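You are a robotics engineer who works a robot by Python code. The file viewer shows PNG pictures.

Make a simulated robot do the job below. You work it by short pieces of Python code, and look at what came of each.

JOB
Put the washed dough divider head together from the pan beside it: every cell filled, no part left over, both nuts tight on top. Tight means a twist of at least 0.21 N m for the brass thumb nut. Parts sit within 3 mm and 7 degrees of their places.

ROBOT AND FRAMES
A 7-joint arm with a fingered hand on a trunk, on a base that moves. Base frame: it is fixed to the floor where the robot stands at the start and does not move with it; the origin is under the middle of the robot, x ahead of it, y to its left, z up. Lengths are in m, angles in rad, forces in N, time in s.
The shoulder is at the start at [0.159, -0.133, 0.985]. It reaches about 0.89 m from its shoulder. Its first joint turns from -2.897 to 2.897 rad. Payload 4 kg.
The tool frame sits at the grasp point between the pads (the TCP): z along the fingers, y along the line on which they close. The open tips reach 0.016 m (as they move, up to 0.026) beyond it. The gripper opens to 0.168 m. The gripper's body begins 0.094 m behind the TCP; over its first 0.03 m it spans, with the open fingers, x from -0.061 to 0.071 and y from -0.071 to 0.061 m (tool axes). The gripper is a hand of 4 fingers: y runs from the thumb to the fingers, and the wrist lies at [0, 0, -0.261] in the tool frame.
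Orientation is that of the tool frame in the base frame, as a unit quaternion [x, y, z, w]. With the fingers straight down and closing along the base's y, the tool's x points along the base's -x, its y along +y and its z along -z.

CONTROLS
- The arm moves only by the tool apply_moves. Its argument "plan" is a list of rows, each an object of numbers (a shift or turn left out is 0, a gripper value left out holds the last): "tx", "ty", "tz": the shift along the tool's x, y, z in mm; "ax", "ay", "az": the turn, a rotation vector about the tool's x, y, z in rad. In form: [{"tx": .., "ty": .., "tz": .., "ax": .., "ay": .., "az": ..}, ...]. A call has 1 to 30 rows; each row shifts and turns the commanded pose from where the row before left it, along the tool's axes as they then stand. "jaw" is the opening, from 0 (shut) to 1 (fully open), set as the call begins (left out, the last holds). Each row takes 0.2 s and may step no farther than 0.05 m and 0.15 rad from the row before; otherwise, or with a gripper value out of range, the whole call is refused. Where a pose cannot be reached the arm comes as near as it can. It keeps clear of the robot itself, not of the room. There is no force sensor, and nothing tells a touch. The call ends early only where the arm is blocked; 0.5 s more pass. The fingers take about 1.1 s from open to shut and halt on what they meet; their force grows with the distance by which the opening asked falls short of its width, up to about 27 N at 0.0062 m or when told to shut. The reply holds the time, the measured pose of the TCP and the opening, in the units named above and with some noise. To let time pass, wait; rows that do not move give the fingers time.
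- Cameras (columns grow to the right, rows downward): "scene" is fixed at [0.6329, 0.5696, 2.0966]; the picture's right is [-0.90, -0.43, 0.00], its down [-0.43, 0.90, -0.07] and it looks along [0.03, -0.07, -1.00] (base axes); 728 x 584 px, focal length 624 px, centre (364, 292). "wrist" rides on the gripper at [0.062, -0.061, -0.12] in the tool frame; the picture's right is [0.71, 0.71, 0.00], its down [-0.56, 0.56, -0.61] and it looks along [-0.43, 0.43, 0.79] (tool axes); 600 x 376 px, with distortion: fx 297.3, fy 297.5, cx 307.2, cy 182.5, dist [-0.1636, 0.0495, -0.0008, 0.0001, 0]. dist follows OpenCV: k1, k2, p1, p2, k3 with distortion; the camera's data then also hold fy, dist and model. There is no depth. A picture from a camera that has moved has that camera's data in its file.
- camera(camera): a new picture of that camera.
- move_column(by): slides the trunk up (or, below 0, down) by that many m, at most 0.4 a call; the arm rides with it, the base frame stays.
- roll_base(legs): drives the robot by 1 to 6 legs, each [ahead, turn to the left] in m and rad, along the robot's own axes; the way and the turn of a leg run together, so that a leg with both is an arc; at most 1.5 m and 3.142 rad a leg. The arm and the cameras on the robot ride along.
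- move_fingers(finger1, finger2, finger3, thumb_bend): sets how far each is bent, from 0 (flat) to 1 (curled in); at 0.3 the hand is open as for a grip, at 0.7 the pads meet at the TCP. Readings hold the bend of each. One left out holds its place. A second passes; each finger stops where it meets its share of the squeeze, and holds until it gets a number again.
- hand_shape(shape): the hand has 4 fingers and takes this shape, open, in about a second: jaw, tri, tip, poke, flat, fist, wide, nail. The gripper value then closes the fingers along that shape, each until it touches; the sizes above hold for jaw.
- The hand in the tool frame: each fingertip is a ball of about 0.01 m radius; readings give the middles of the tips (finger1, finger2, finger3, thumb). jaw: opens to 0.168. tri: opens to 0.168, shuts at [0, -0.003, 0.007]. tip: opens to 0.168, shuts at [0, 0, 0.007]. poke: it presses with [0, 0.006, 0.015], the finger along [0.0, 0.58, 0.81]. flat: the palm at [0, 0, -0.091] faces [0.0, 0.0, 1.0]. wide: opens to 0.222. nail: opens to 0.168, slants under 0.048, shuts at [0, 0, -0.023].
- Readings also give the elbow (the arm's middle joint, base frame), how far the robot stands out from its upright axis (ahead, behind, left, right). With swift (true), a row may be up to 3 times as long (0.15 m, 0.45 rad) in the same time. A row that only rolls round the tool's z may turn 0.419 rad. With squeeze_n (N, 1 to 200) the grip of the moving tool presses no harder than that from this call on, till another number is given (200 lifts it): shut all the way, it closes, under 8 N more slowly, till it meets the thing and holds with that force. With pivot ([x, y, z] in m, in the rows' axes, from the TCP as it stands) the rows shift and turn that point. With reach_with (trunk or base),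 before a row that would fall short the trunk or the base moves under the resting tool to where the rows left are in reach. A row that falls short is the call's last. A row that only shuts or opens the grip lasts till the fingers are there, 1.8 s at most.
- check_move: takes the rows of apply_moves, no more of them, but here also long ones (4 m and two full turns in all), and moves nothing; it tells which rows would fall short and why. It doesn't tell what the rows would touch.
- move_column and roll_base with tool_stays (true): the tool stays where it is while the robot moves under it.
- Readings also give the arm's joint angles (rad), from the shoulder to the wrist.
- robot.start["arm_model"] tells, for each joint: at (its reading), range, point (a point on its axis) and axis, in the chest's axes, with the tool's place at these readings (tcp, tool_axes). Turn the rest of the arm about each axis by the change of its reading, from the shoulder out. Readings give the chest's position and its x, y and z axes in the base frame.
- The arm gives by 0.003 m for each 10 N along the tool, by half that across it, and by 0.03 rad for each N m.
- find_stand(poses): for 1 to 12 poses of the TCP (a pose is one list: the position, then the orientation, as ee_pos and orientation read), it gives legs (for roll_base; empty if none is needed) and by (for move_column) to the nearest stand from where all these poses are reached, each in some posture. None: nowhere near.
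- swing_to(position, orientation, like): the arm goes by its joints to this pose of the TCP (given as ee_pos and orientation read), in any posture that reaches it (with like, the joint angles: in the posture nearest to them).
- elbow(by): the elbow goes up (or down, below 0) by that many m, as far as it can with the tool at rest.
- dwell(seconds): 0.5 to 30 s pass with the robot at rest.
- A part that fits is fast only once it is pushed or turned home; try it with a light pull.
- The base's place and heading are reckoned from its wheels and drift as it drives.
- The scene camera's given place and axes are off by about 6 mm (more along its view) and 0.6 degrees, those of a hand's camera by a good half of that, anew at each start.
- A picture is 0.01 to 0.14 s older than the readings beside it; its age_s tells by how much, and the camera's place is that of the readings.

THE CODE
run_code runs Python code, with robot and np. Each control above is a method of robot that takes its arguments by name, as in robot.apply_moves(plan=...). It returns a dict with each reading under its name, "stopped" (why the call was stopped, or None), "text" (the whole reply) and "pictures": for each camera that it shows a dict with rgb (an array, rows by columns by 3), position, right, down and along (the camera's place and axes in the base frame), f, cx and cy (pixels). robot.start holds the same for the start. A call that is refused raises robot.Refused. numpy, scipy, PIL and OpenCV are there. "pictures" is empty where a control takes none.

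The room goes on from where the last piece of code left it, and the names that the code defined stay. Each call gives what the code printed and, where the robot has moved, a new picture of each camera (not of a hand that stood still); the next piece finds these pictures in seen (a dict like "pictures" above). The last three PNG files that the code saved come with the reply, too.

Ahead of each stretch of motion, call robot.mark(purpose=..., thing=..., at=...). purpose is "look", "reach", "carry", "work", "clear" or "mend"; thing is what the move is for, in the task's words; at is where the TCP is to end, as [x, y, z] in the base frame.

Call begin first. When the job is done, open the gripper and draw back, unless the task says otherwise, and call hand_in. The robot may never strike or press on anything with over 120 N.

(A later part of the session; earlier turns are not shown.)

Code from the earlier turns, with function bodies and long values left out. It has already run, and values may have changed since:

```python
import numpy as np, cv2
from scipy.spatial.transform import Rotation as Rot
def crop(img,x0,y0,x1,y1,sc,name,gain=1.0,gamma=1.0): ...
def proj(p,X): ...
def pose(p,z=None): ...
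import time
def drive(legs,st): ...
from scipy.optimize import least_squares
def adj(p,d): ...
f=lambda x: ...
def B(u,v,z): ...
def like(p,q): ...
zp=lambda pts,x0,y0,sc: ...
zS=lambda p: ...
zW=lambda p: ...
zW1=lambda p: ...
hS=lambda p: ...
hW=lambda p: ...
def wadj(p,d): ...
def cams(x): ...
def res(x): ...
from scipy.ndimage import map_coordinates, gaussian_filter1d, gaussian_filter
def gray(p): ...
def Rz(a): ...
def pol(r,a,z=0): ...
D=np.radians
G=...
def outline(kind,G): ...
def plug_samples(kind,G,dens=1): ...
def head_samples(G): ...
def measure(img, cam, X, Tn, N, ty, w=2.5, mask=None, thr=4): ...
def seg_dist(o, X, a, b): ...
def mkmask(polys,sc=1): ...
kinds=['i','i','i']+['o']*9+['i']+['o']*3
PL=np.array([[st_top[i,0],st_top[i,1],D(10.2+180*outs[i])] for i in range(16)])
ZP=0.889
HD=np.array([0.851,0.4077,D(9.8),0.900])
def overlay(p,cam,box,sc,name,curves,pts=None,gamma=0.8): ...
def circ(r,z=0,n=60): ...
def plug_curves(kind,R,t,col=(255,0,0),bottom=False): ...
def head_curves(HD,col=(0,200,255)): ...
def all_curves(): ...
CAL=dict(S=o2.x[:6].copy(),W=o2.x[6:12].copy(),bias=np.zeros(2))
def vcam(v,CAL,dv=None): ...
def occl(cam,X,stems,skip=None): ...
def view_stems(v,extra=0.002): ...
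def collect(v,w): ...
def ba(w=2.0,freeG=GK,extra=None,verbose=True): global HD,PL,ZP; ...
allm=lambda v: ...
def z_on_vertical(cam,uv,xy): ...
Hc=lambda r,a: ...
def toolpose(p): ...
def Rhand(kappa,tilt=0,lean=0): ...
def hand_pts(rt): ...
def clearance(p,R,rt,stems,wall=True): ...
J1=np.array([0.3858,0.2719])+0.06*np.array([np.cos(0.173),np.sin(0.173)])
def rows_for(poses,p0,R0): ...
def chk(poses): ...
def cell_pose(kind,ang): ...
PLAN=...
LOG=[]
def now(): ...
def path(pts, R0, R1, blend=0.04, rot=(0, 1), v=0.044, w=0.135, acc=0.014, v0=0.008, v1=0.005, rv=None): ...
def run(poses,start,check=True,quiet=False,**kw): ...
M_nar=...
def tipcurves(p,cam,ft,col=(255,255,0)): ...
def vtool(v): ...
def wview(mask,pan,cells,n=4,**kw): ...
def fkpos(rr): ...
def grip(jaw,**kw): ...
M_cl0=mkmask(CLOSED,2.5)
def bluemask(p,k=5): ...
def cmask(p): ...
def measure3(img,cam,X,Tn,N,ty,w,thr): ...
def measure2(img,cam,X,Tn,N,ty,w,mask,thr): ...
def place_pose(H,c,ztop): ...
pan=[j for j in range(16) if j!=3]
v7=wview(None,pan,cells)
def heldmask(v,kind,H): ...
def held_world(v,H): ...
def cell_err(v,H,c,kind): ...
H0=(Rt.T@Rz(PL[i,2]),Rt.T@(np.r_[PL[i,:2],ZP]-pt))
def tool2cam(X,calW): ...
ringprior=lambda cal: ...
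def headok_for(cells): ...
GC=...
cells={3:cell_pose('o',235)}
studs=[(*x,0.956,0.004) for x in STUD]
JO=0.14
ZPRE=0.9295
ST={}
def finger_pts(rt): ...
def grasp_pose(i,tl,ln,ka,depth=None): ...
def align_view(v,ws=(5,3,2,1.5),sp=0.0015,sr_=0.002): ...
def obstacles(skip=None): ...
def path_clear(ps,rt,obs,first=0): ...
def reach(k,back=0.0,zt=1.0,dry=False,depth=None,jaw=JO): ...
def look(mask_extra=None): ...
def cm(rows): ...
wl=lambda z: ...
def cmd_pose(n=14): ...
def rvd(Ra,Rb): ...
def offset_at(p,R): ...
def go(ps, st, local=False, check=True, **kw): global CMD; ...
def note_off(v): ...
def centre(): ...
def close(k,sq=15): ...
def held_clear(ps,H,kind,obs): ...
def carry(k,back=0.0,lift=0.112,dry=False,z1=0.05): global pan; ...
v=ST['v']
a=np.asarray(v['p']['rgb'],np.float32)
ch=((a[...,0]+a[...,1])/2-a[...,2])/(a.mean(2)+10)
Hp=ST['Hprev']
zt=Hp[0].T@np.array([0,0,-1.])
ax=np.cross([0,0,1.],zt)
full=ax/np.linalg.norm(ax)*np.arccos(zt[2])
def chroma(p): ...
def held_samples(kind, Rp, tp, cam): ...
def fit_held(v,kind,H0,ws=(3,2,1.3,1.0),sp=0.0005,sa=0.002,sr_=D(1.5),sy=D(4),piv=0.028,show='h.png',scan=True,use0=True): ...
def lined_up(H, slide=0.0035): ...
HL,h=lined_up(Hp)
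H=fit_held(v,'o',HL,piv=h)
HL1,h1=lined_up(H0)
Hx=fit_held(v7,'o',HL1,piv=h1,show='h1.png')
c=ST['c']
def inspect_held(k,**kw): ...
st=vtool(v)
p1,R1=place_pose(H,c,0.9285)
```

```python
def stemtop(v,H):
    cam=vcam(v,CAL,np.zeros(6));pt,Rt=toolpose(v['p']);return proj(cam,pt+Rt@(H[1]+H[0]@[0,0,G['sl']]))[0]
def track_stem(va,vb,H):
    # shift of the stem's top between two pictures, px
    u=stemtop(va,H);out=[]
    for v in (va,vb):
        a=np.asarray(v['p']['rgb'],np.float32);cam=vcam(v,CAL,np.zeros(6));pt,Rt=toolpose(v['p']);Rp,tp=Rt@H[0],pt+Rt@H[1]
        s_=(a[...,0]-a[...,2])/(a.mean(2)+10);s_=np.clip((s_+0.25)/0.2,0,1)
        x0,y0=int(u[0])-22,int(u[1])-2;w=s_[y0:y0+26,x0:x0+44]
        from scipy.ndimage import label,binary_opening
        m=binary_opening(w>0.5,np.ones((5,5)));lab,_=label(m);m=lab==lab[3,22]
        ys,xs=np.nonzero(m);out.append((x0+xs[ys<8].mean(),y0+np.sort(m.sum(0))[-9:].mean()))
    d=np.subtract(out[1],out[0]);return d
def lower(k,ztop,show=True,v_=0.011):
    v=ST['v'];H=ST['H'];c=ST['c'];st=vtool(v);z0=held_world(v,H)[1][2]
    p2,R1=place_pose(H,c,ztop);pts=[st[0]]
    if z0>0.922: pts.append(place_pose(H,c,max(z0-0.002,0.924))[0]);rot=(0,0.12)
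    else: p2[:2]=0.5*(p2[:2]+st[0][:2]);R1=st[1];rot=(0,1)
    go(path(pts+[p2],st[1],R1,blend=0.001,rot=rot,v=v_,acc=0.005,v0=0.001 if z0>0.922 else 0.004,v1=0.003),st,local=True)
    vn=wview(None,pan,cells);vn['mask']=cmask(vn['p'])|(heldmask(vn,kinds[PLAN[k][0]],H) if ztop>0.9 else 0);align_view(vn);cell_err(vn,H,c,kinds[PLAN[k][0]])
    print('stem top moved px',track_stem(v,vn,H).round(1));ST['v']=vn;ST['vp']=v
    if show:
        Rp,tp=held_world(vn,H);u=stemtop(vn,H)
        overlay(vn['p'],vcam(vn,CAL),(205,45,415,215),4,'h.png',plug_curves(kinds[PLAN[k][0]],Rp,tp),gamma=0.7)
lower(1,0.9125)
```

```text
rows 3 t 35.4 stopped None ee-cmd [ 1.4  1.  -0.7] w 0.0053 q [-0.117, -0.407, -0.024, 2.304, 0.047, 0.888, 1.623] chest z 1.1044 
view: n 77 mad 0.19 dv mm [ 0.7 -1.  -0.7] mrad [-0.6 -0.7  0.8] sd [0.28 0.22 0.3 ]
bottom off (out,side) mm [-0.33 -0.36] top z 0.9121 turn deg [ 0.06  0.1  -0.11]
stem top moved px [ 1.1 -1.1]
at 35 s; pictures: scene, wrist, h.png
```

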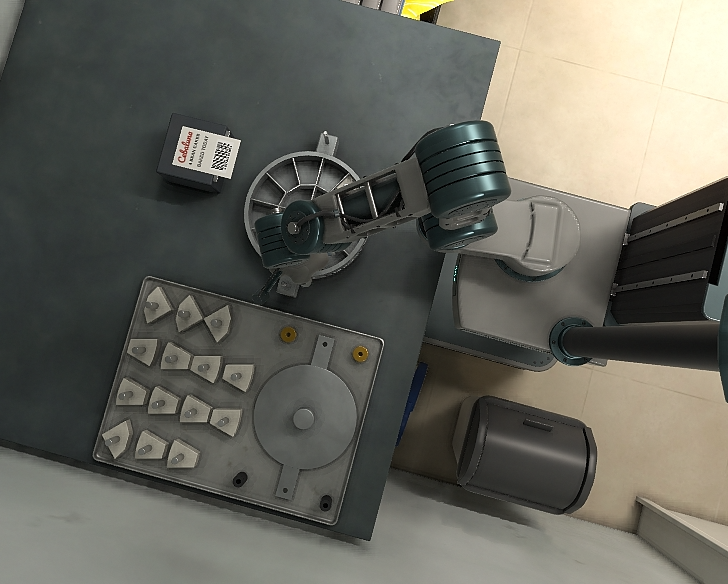

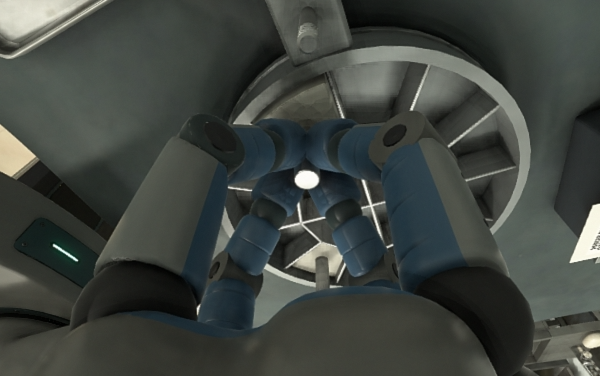

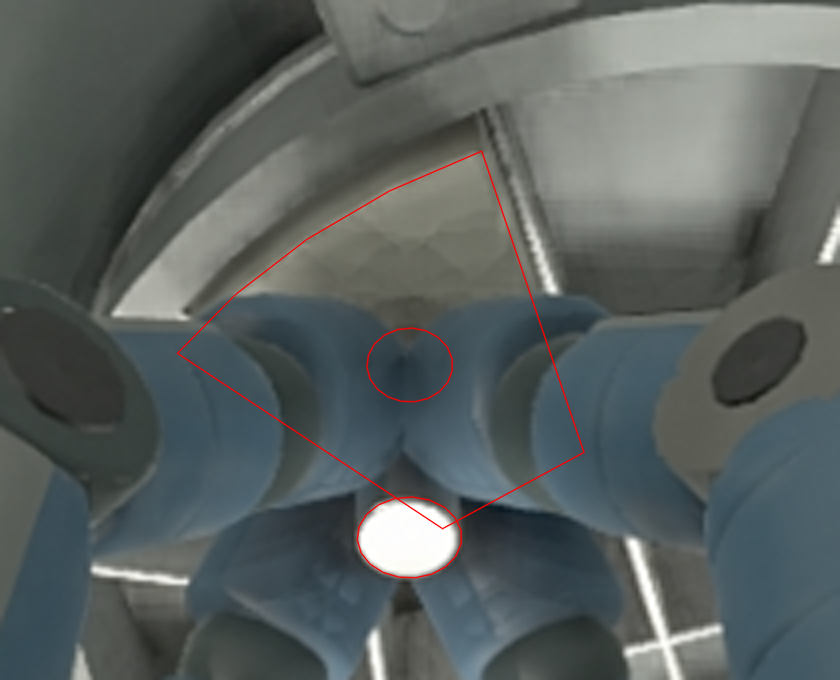

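```python
ZSEAT=0.891
def release(k,jaw=JO):
    i=PLAN[k][0];p=vtool(ST['v'])[0]
    robot.mark(purpose='clear',thing='inner plug' if kinds[i]=='i' else 'outer plug',at=(p+[0,0,0.07]).round(4).tolist())
    grip(jaw);cells[i]=ST['c'].copy()
    v=wview(None,pan,cells);v['mask']=cmask(v['p'])|M_nar;v['dv']=ST['v']['dv'].copy();align_view(v);ST['v']=v;note_off(v);c=ST['c']
    overlay(v['p'],vcam(v,CAL),(205,45,415,215),4,'r.png',plug_curves(kinds[i],Rz(c[2]),np.r_[c[:2],ZSEAT]),gamma=0.7)
def reach(k,back=0.0,zt=1.0,dry=False,depth=None,jaw=JO,za=0.045):
    i,ca,tl,ln,ka=PLAN[k];g,R=grasp_pose(i,tl,ln,ka,depth);st=vtool(ST['v'])
    b=(J1-g[:2]);b=np.r_[b/np.linalg.norm(b)*back,0]
    pts=[st[0],np.r_[st[0][:2],zt],np.r_[g[:2],zt]+b]+([g+[0,0,za]] if back else [])+[g]
    ps=path(pts,st[1],R,blend=[0.045,0.04,0.015][:len(pts)-2],rot=(0.1,0.8),v0=0.006,v1=0.003,acc=0.012)
    print('clear',path_clear(ps,0.0215,obstacles(i),1),'rows',len(ps))
    if dry: print(robot.check_move(plan=rows_for(ps,*st))['text']);return
    robot.mark(purpose='reach',thing='inner plug' if kinds[i]=='i' else 'outer plug',at=g.round(4).tolist())
    go(ps,st,jaw=jaw);ST.update(g=(g,R),k=k);v=look();note_off(v)
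    pt,Rt=vtool(v);print('off target mm',((pt-g)*1e3).round(1),'deg',np.degrees(rvd(Rt,R)).round(2))
    overlay(v['p'],vcam(v,CAL),(0,0,600,376),2,'w.png',head_curves(HD)+sum([plug_curves(kinds[j],Rz(PL[j,2]),np.r_[PL[j,:2],ZP]) for j in pan],[]),allm(v) if v['ob'] else None,gamma=0.7)
    return pt-g
def place_clear(k,ka,ca=None):
    i,ca0,tl,ln,_=PLAN[k];c=cell_pose(kinds[i],ca0 if ca is None else ca);R=Rhand(ka+np.degrees(c[2]-PL[i,2]))
    return clearance(np.r_[c[:2],ZSEAT+G['sl']-0.0105+0.0065],R,0.0215,[(*c_[:2],ZSEAT+G['sl'],0.0063) for j,c_ in cells.items()]+studs)[0]
lower(1,ZSEAT-0.0003,show=False);release(1)
print([(ka,round(place_clear(2,ka),4)) for ka in (100,120,142,160,190)])
PLAN[2]=(10,85,7,232,100)
reach(2,back=0.02)
```

```text
rows 3 t 36.5 stopped None ee-cmd [1.5 1.2 1.1] w 0.0054 q [-0.119, -0.401, 0.028, 2.33, 0.042, 0.806, 1.627] chest z 1.1045 
view: n 73 mad 0.15 dv mm [ 1.3 -2.6 -1.3] mrad [-1.1 -1.8  0.8] sd [0.26 0.18 0.27]
bottom off (out,side) mm [-0.02 -1.27] top z 0.8918 turn deg [-0.18 -0.02 -0.01]
stem top moved px [-0.3  1.1]
t 37.7 w 0.0238 tips [[0.0224, 0.0002, 0.0074], [0.0, 0.0223, 0.0068], [-0.0222, 0.0003, 0.0065], [-0.0005, -0.0218, 0.006]] bend [0.64, 0.64, 0.64, 0.64] None
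view: n 56 mad 0.13 dv mm [-0.2 -2.5 -0.1] mrad [-0.8 -1.3  0.4] sd [0.31 0.18 0.27]
act-cmd [ 2.6 -2.8 -1.4] [-0.8 -1.7 -1.2]
[(100, np.float64(0.0047)), (120, np.float64(0.0129)), (142, np.float64(0.003)), (160, np.float64(-0.0007)), (190, np.float64(0.0047))]
clear [0.0154 0.0656 0.8961] rows 14
rows 14 t 41.0 stopped None ee-cmd [-1.5  0.1  0.9] w 0.023 q [-0.565, -0.236, 0.956, 0.913, 0.026, 1.147, 1.566] chest z 1.1047 
view: n 65 mad 0.16 dv mm [-1.1 -3.4 -0.7] mrad [-0.  -0.9 -0. ] sd [0.25 0.2  0.3 ]
act-cmd [-1.7 -3.  -0.2] [-0.2  1.  -2.7]
off target mm [-2.6  2.  -0.1] deg [ 0.18 -0.2  -0.25]
at 41 s; pictures: scene, wrist, r.png, w.png
```

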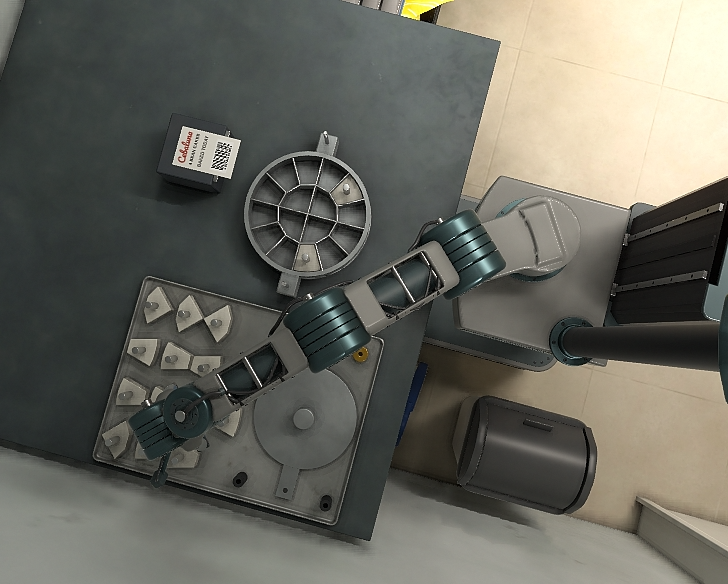

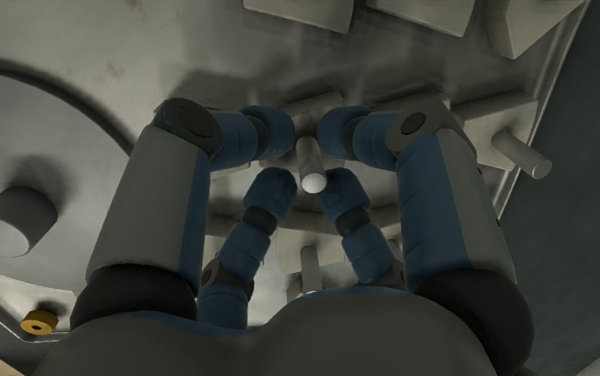

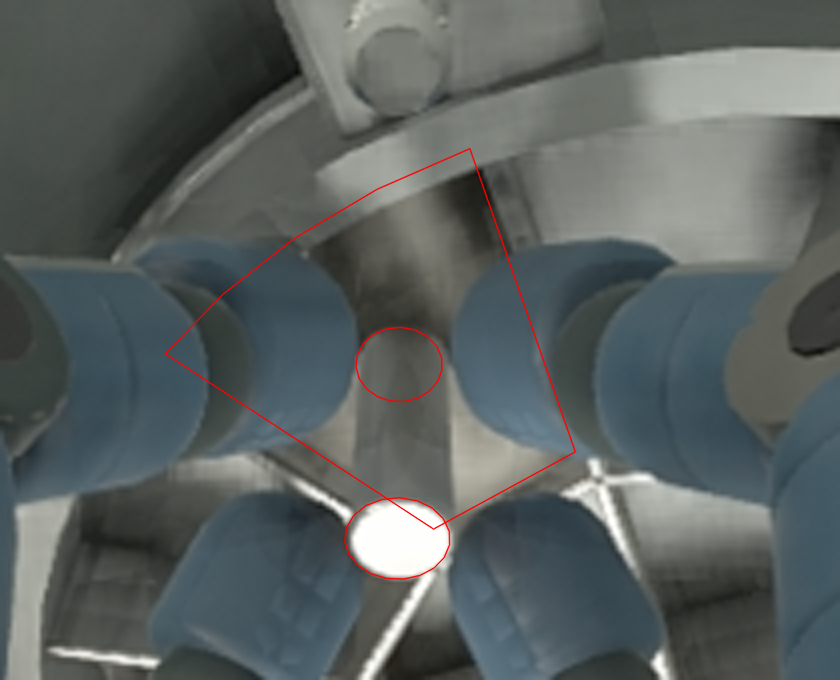

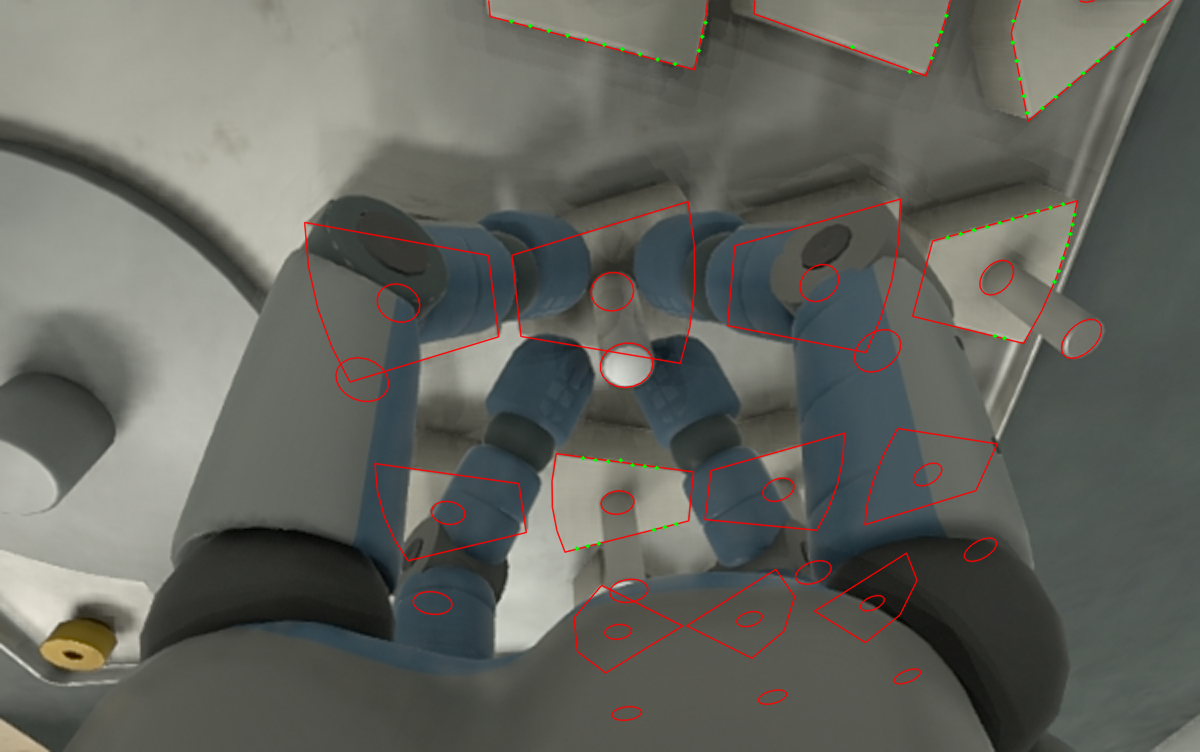

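```python
def close(k,sq=15,show=None):
    i=PLAN[k][0];grip(0.0,squeeze_n=sq)
    v=wview(None,[j for j in pan if j!=i],cells);v['mask']=cmask(v['p'])
    pt,Rt=vtool(ST['v']);v['mask']|=heldmask(v,kinds[i],(Rt.T@Rz(PL[i,2]),Rt.T@(np.r_[PL[i,:2],ZP]-pt)))
    v['dv']=ST['v']['dv'].copy();align_view(v);pt,Rt=vtool(v)
    ring=pt+Rt@GC;H0=(Rt.T@Rz(PL[i,2]),Rt.T@(np.r_[0.3*PL[i,:2]+0.7*ring[:2],ZP]-pt));print('ring - stem mm',((ring[:2]-PL[i,:2])*1e3).round(1),'grip height',round(ring[2]-ZP,4))
    H=fit_held(v,kinds[i],H0,sp=0.0012,sa=0.0007,sy=D(2),scan=False,piv=ring[2]-ZP,show=show)
    HL,h=lined_up(H0,0.003);ST.update(v=v,H0=H0,Hpan=H,H=HL,h=h)
def carry(k,back=0.0,lift=0.112,dry=False,z1=0.05,rot=(0.15,0.8)):
    global pan
    i,ca=PLAN[k][:2];kind=kinds[i];c=cell_pose(kind,ca);H=ST['H'];st=vtool(ST['v'])
    p1,R1=place_pose(H,c,ZPRE);b=(J1-st[0][:2]);b=np.r_[b/np.linalg.norm(b)*back,0];zt=st[0][2]+lift
    pts=[st[0]]+([st[0]+[0,0,z1]] if back else [])+[np.r_[st[0][:2],zt]+b,np.r_[p1[:2],zt],p1]
    ps=path(pts,st[1],R1,blend=([0.02] if back else [])+[0.04,0.03],rot=rot,v0=0.004,v1=0.003,acc=0.011)
    print('clear hand',path_clear(ps,0.0135,obstacles(i)),'plug',held_clear(ps,H,kind,obstacles(i)),'rows',len(ps))
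    if dry: print(robot.check_move(plan=rows_for(ps,*st))['text']);return
    robot.mark(purpose='carry',thing='inner plug' if kind=='i' else 'outer plug',at=place_pose(H,c,ZSEAT)[0].round(4).tolist())
    go(ps,st);pan=[j for j in pan if j!=i];ST['c']=c;return inspect_held(k)
close(2,show='c.png')
assert LOG[-1]['gripper_width']>0.003
carry(2,back=0.025)
```

```text
t 42.1 w 0.0093 tips [[0.0141, -0.0004, 0.0063], [0.0006, 0.014, 0.0063], [-0.0129, -0.0009, 0.0069], [0.0, -0.012, 0.0063]] bend [0.68, 0.68, 0.68, 0.68] None
view: n 92 mad 0.17 dv mm [-0.9 -3.2 -0.6] mrad [-1.1 -1.5 -0.2] sd [0.26 0.2  0.29]
ring - stem mm [-2.1  1.8] grip height 0.0254
held: score 29/64 n [15, 0, 4, 15, 0] res [0.03, None, 0.01, -0.07, None] mad 0.15 dx mm [ 0.35 -0.06 -0.14] deg [-0.35  0.55  0.07] sd [0.13 0.36 0.62] [0.55 0.32 0.59]
clear hand [0.028  0.0636 0.9055] plug 0.0144 rows 18
rows 18 t 46.2 stopped None ee-cmd [-0.2  0.5  1.1] w 0.0092 q [0.117, -0.642, 0.124, 2.056, 0.002, 0.965, 0.01] chest z 1.1045 
held: score 41/73 n [16, 19, 12, 4, 6] res [-0.02, -0.06, -0.25, 0.09, 0.31] mad 0.27 dx mm [ 0.02 -0.08  3.08] deg [-0.57  2.71  0.51] sd [0.25 0.29 0.49] [0.32 0.53 0.36]
view: n 219 mad 0.17 dv mm [1.8 0.  0.6] mrad [-1.3  0.3 -0.5] sd [0.17 0.14 0.13]
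axis [ 0.041  0.026 -0.999] grip [ 0.0006 -0.0007  0.0031]
bottom off (out,side) mm [-0.28 -0.83] top z 0.9334 turn deg [-0.39  2.9   0.43]
act-cmd [2.1 0.1 0.3] [-4.2  4.4 -0.4]
at 46 s; pictures: scene, wrist, c.png, h.png, w.png
```

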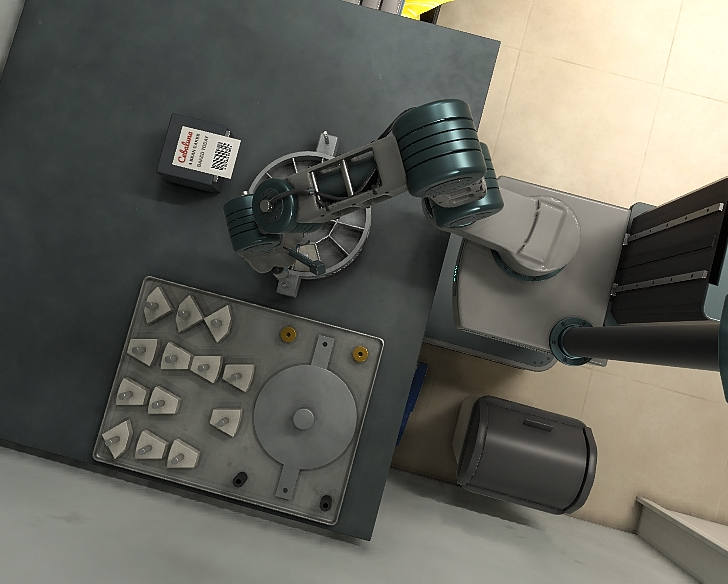

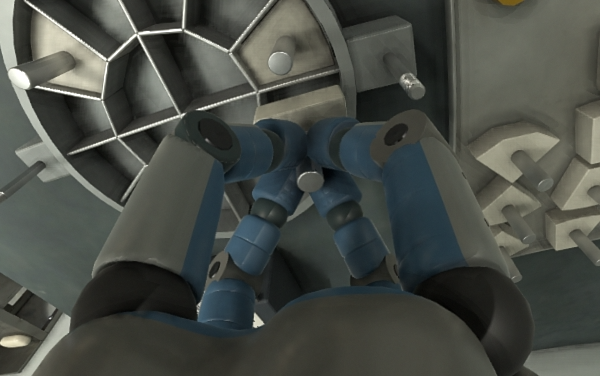

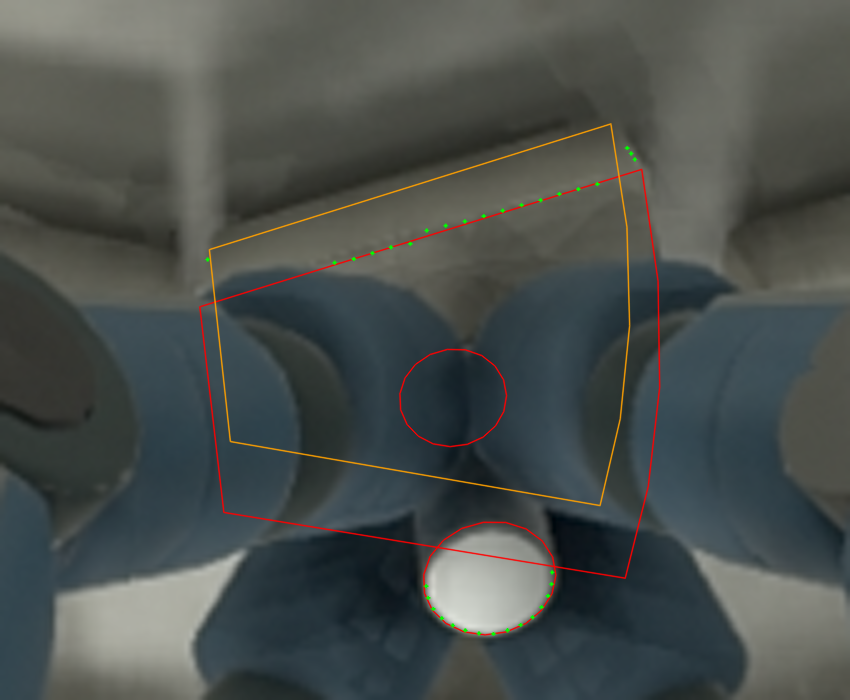

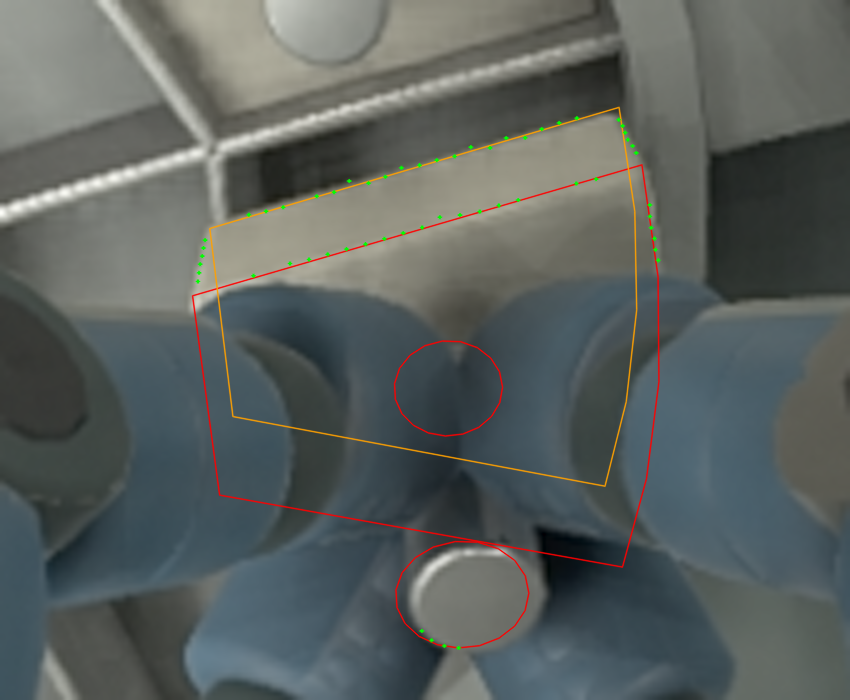

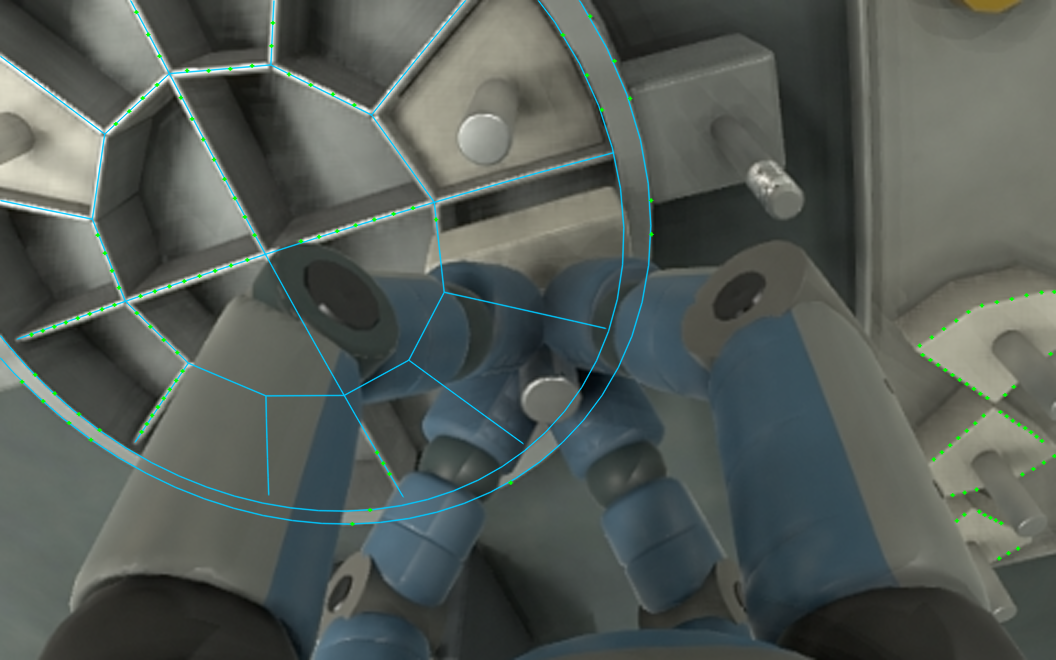

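```python
import io,contextlib
def blendH(H0,f_,slide):
    zt=H0[0][:,2];ax=np.cross(zt,[0,0,-1.]);R=Rot.from_rotvec(f_*ax/max(np.linalg.norm(ax),1e-9)*np.arccos(np.clip(-zt[2],-1,1))).as_matrix()@H0[0]
    h=(GC-H0[1])@zt+slide
    return (R,GC-R[:,2]*h),h
def search_held(v,kind,H0,show='h.png'):
    tl=np.degrees(np.arccos(np.clip(-H0[0][2,2],-1,1)));fs=np.linspace(0,1.1,int(tl/2.5)+2) if tl>2 else [1.0];res_=[]
    for f_ in fs:
        for sl in (0,0.002,0.004,0.006):
            Hc,h=blendH(H0,f_,sl)
            try:
                with contextlib.redirect_stdout(io.StringIO()): H=fit_held(v,kind,Hc,ws=(3,2,1.2),sp=0.0008,sa=0.002,sr_=D(2),sy=D(3),piv=h,show=None,scan=False)
                res_.append((v['hq'][0],f_,sl,H,h))
            except Exception as e: pass
    res_.sort(key=lambda t:-t[0]);print('best',[(round(a,1),round(b,2),c_) for a,b,c_,_,_ in res_[:4]])
    _,_,_,H,h=res_[0];h=(GC-H[1])@H[0][:,2]
    return fit_held(v,kind,H,ws=(1.5,1.0),sp=0.0006,sa=0.001,sr_=D(1.5),sy=D(2),piv=h,show=show,scan=False),h
t0=time.time();v=ST['v'];H,h=search_held(v,'o',ST['H0']);print(time.time()-t0,'axis',H[0][:,2],h,'pan axis',ST['H0'][0][:,2]);cell_err(v,H,ST['c'],'o')
```

```text
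best [(np.float64(48.9), np.float64(0.37), 0.002), (np.float64(47.9), np.float64(0.37), 0), (np.float64(47.4), np.float64(0.73), 0), (np.float64(47.1), np.float64(0.37), 0.004)]
held: score 50/70 n [13, 18, 11, 16, 5] res [0.57, 0.0, -0.35, 0.14, 0.07] mad 0.24 dx mm [-0.01  0.    0.05] deg [ 0.01  0.07 -0.01] sd [0.09 0.32 0.46] [0.32 0.23 0.36]
2.8112525939941406 axis [ 0.0606  0.0514 -0.9968] 0.024801707595842076 pan axis [ 0.1251  0.0084 -0.9921]
bottom off (out,side) mm [-0.79 -0.72] top z 0.9339 turn deg [-0.1   4.73  0.33]
at 46 s; pictures: h.png
```

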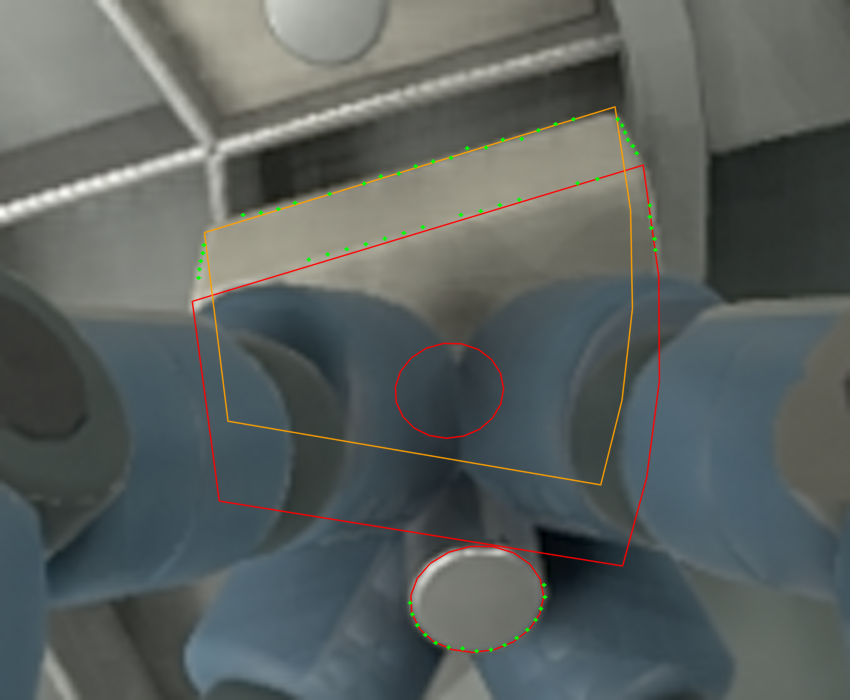

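```python
Hn=fit_held(v,'o',ST['Hpan'],ws=(3,2,1.2,1.0),sp=0.0005,sa=0.001,sr_=D(1.5),sy=D(2),piv=0.0254,scan=False,show='h.png');print(Hn[0][:,2]);cell_err(v,Hn,ST['c'],'o')
_=fit_held(v,'o',ST['Hpan'],ws=(3,),sp=1e-6,sa=1e-6,sr_=1e-6,sy=1e-6,piv=0.0254,scan=False,show='h0.png')
print(LOG[-2]['fingertips'],LOG[-1]['fingertips'])
```

```text
held: score 34/69 n [16, 0, 11, 16, 4] res [-0.28, None, 0.24, 0.01, 0.03] mad 0.22 dx mm [-0.01  0.24  1.05] deg [ 2.67 -1.11 -1.61] sd [0.09 0.33 0.56] [0.58 0.27 0.62]
[ 0.0898  0.0299 -0.9955]
bottom off (out,side) mm [-1.12 -2.59] top z 0.9342 turn deg [-2.24  5.05 -1.72]
held: score 13/66 n [16, 0, 3, 16, 4] res [0.58, None, -0.38, 1.17, 2.57] mad 0.91 dx mm [-0. -0.  0.] deg [ 0. -0. -0.] sd [0. 0. 0.] [0. 0. 0.]
[[0.0141, -0.0004, 0.0063], [0.0006, 0.014, 0.0063], [-0.0129, -0.0009, 0.0069], [0.0, -0.012, 0.0063]] [[0.0129, -0.0002, 0.0061], [0.0006, 0.014, 0.0063], [-0.0117, 0.0001, 0.0069], [0.0, -0.012, 0.0063]]
at 46 s; pictures: h.png, h0.png
```

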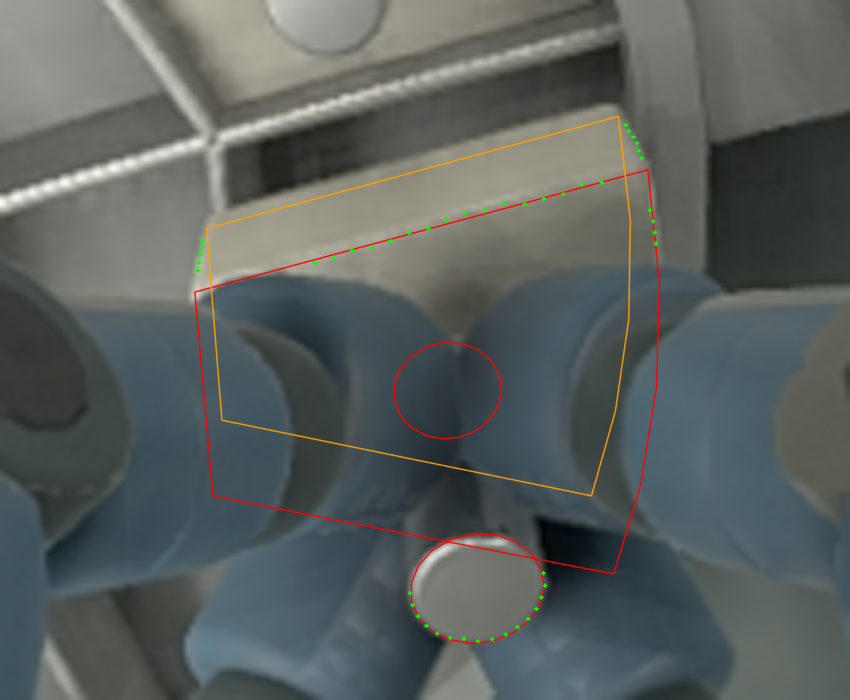

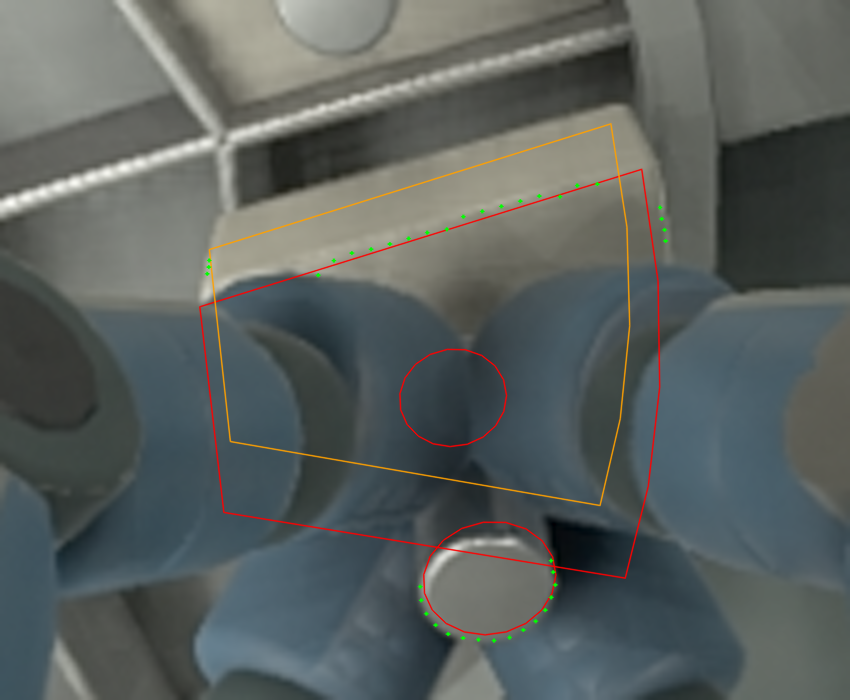

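```python
ST['H']=H;ST['h']=h
def hover(k,ztop=0.924):
    v=ST['v'];H=ST['H'];st=vtool(v);p1,R1=place_pose(H,ST['c'],ztop)
    pts=[st[0],np.r_[p1[:2],0.4*st[0][2]+0.6*p1[2]],p1]
    go(path(pts,st[1],R1,blend=0.002,rot=(0,0.7),v=0.005,w=0.08,v1=0.002,acc=0.004),st,local=True)
    return inspect_held(k,ws=(2,1.3,1.0),sp=0.0003,sa=0.0007,sr_=D(0.7),sy=D(0.7),scan=False)
hover(2)
```

```text
rows 3 t 47.3 stopped None ee-cmd [ 0.7 -0.9  0.7] w 0.0089 q [0.171, -0.632, 0.099, 2.129, -0.096, 0.855, 0.03] chest z 1.1045 
held: score 45/70 n [11, 18, 11, 16, 5] res [0.6, 0.06, -0.45, 0.13, 0.13] mad 0.30 dx mm [-0.    0.02  0.02] deg [ 0.19 -0.11  0.13] sd [0.08 0.23 0.33] [0.25 0.22 0.33]
view: n 221 mad 0.16 dv mm [ 0.5  0.3 -0.8] mrad [0.3 1.5 0.1] sd [0.16 0.14 0.13]
axis [ 0.057  0.052 -0.997] grip [ 0.0011 -0.      0.0062]
bottom off (out,side) mm [-1.31 -0.76] top z 0.9232 turn deg [-0.   -0.35  0.09]
act-cmd [ 2.7 -1.5 -0.4] [-0.4  0.7 -1.1]
at 47 s; pictures: scene, wrist, h.png, w.png
```

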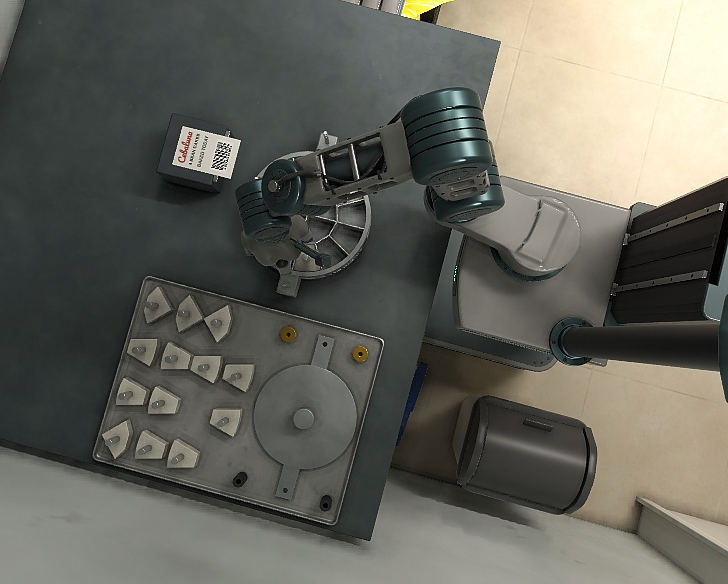

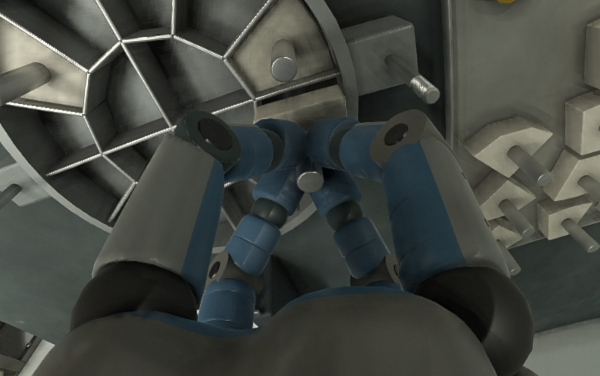

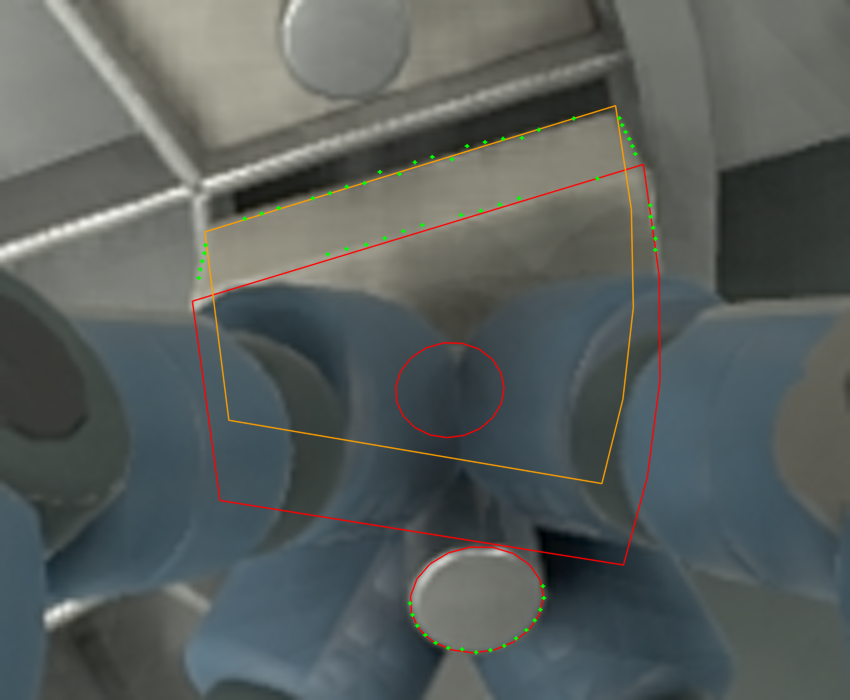

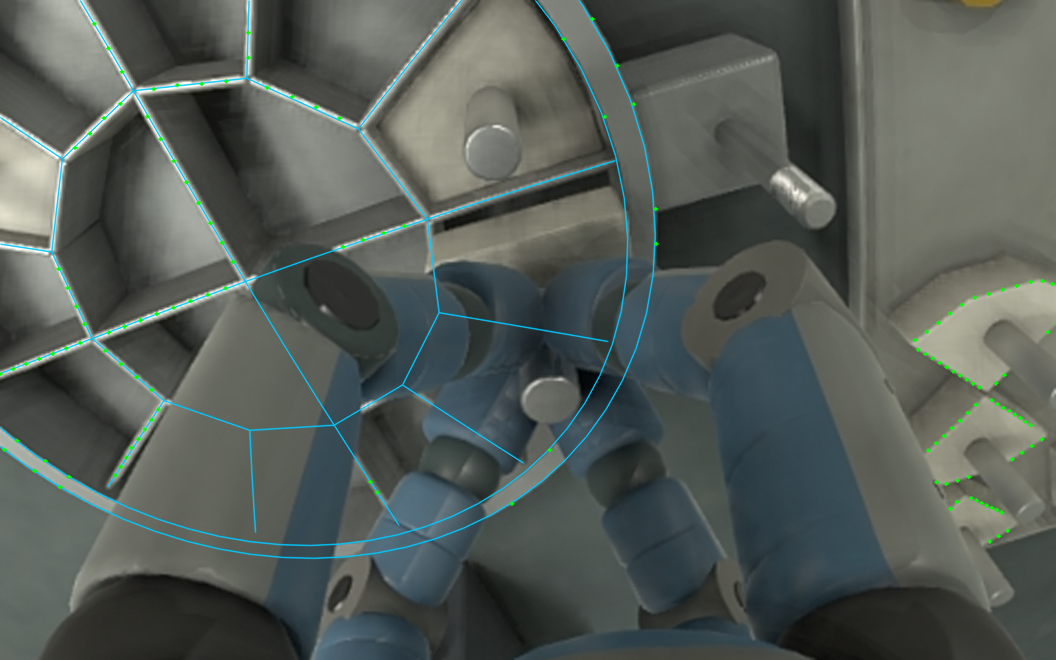

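```python
lower(2,0.9125)
```

```text
rows 3 t 48.4 stopped None ee-cmd [0.3 1.7 0.3] w 0.0086 q [0.164, -0.632, 0.126, 2.143, -0.091, 0.815, 0.031] chest z 1.1045 
view: n 214 mad 0.17 dv mm [ 1.1 -0.1  0.1] mrad [ 0.2  0.7 -2.4] sd [0.15 0.13 0.13]
bottom off (out,side) mm [1.4  0.11] top z 0.9117 turn deg [ 0.02 -0.36  0.11]
stem top moved px [0.  0.1]
at 48 s; pictures: scene, wrist, h.png
```

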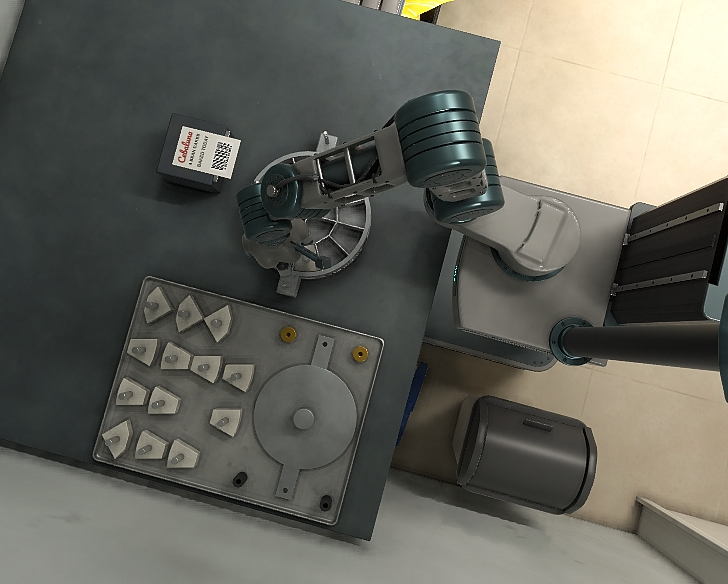

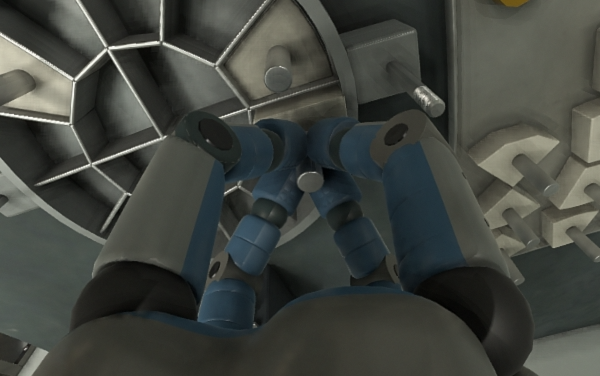

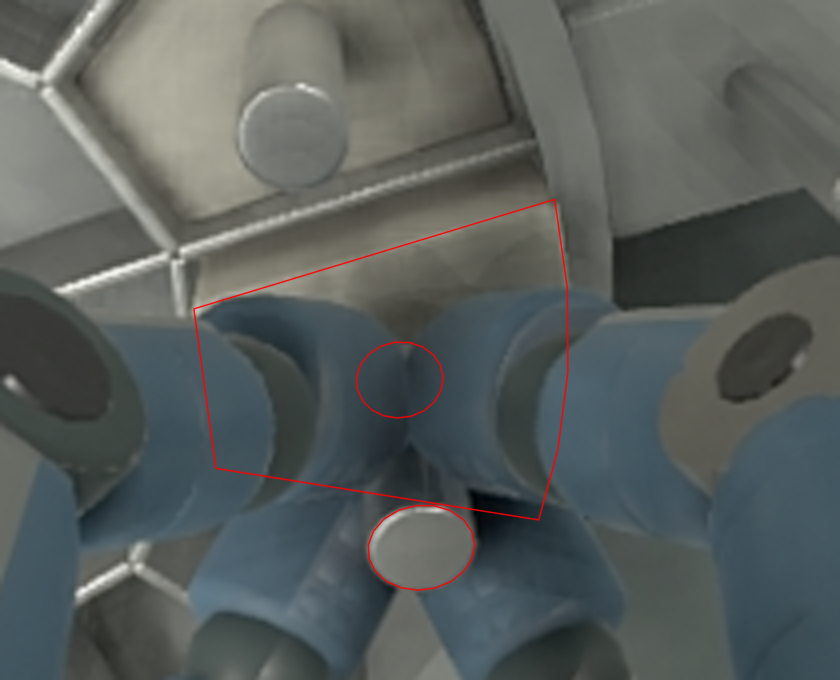

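```python
def damp(p0,p1):
    d=p1[:2]-p0[:2];n_=np.linalg.norm(d);return np.r_[p0[:2]+d*(1-min(0.42*n_,0.0010)/max(n_,1e-9)),p1[2]]
def lower(k,ztop,show=True,v_=0.011):
    v=ST['v'];H=ST['H'];c=ST['c'];st=vtool(v);z0=held_world(v,H)[1][2]
    p2,R1=place_pose(H,c,ztop);p2=damp(st[0],p2);pts=[st[0]]
    if z0>0.920: pts.append(p2+[0,0,max(z0-0.003,min(z0-0.0005,0.924))-ztop]);rot=(0,min(0.5,0.004/(z0-ztop)))
    else: p2[:2]=0.5*(p2[:2]+st[0][:2]);R1=st[1];rot=(0,1)
    go(path(pts+[p2],st[1],R1,blend=0.001,rot=rot,v=v_,acc=0.005,v0=0.001 if z0>0.92 else 0.004,v1=0.003),st,local=True)
    vn=wview(None,pan,cells);vn['mask']=cmask(vn['p'])|(heldmask(vn,kinds[PLAN[k][0]],H) if ztop>0.9 else 0);align_view(vn);e,a=cell_err(vn,H,c,kinds[PLAN[k][0]])
    try: d=track_stem(v,vn,H)
    except Exception: d=np.array([9.,9.])
    print('stem top moved px',d.round(1));ST['v']=vn;ST['vp']=v;note_off(vn)
    if show:
        Rp,tp=held_world(vn,H)
        overlay(vn['p'],vcam(vn,CAL),(205,45,415,215),4,'h.png',plug_curves(kinds[PLAN[k][0]],Rp,tp),gamma=0.7)
    return d,held_world(vn,H)[1][2]
def hover(k,ztop=0.924):
    v=ST['v'];H=ST['H'];st=vtool(v);p1,R1=place_pose(H,ST['c'],ztop);p1=damp(st[0],p1)
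    pts=[st[0],np.r_[p1[:2],0.4*st[0][2]+0.6*p1[2]],p1]
    go(path(pts,st[1],R1,blend=0.002,rot=(0,0.7),v=0.005,w=0.08,v1=0.002,acc=0.004),st,local=True)
    return inspect_held(k,ws=(2,1.3,1.0),sp=0.0003,sa=0.0007,sr_=D(0.7),sy=D(0.7),scan=False)
def inspect_held(k,search=False,**kw):
    i=PLAN[k][0];kind=kinds[i];c=ST['c'];v=wview(None,pan,cells,n=6)
    if search: H,ST['h']=search_held(v,kind,ST['H0'])
    else: H=fit_held(v,kind,ST['H'],piv=ST['h'],**kw)
    v['mask']=cmask(v['p'])|heldmask(v,kind,H);align_view(v)
    print('axis',H[0][:,2].round(3),'grip height %.4f'%((GC-H[1])@H[0][:,2]))
    ST.update(v=v,Hprev=ST['H'],H=H);e=cell_err(v,H,c,kind);note_off(v)
    overlay(v['p'],vcam(v,CAL),(60,0,540,300),2,'w.png',head_curves(HD),allm(v) if v['ob'] else None);return e
def carry(k,back=0.0,lift=0.112,dry=False,z1=0.05,rot=(0.15,0.8),zpre=None):
    global pan
    i,ca=PLAN[k][:2];kind=kinds[i];c=cell_pose(kind,ca);H=ST['H'];st=vtool(ST['v'])
    p1,R1=place_pose(H,c,zpre or ZPRE);b=(J1-st[0][:2]);b=np.r_[b/np.linalg.norm(b)*back,0];zt=st[0][2]+lift
    pts=[st[0]]+([st[0]+[0,0,z1]] if back else [])+[np.r_[st[0][:2],zt]+b,np.r_[p1[:2],zt],p1]
    ps=path(pts,st[1],R1,blend=([0.02] if back else [])+[0.04,0.03],rot=rot,v0=0.004,v1=0.003,acc=0.011)
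    print('clear hand',path_clear(ps,0.0135,obstacles(i)),'plug',held_clear(ps,H,kind,obstacles(i)),'rows',len(ps))
    if dry: print(robot.check_move(plan=rows_for(ps,*st))['text']);return
    robot.mark(purpose='carry',thing='inner plug' if kind=='i' else 'outer plug',at=place_pose(H,c,ZSEAT)[0].round(4).tolist())
    go(ps,st);pan=[j for j in pan if j!=i];ST['c']=c;return inspect_held(k,search=True)
d,z=lower(2,ZSEAT-0.0005,show=False);assert z<0.8935 and abs(d[1])<4
release(2)
print([(ka,round(place_clear(3,ka),4)) for ka in (100,110,120,133,160,190)])
PLAN[3]=(5,55,6,223,110)
reach(3,back=0.02)
```

```text
rows 3 t 49.5 stopped None ee-cmd [ 1.1 -0.5  0.5] w 0.0085 q [0.166, -0.634, 0.169, 2.171, -0.086, 0.744, 0.021] chest z 1.1045 
view: n 186 mad 0.16 dv mm [ 1.4 -0.   0. ] mrad [-0.2 -2.  -1.6] sd [0.14 0.1  0.13]
bottom off (out,side) mm [ 0.6 -0. ] top z 0.8914 turn deg [-0.13 -0.42  0.16]
stem top moved px [0.9 0. ]
act-cmd [ 2.6 -1.  -0.4] [ 6.8 -2.2  1.7]
t 50.5 w 0.0244 tips [[0.0205, 0.0008, 0.007], [-0.0006, 0.0219, 0.0056], [-0.0214, 0.0, 0.0067], [0.0006, -0.0205, 0.0064]] bend [0.64, 0.64, 0.64, 0.64] None
view: n 152 mad 0.19 dv mm [ 2.  -0.2 -1.1] mrad [-0.8 -1.3 -0.2] sd [0.15 0.1  0.14]
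act-cmd [ 2.4 -1.2 -1.7] [ 5.6 -1.9  0.5]
[(100, np.float64(0.0077)), (110, np.float64(0.0125)), (120, np.float64(0.0126)), (133, np.float64(0.0064)), (160, np.float64(-0.0007)), (190, np.float64(0.0077))]
clear [0.0113 0.1513 0.8967] rows 15
rows 15 t 53.9 stopped None ee-cmd [ 0.1 -0.4 -1.8] w 0.0243 q [-0.433, -0.202, 0.962, 0.906, 0.024, 1.168, 1.222] chest z 1.1045 
view: n 82 mad 0.26 dv mm [ 0.1 -1.2 -0.2] mrad [ 1.1  1.5 -0. ] sd [0.23 0.14 0.11]
act-cmd [-0.1 -3.7 -1.5] [-2.1  0.2 -2.4]
off target mm [ 0.  -0.6 -1.2] deg [-0.08 -0.08 -0.09]
at 54 s; pictures: scene, wrist, r.png, w.png
```

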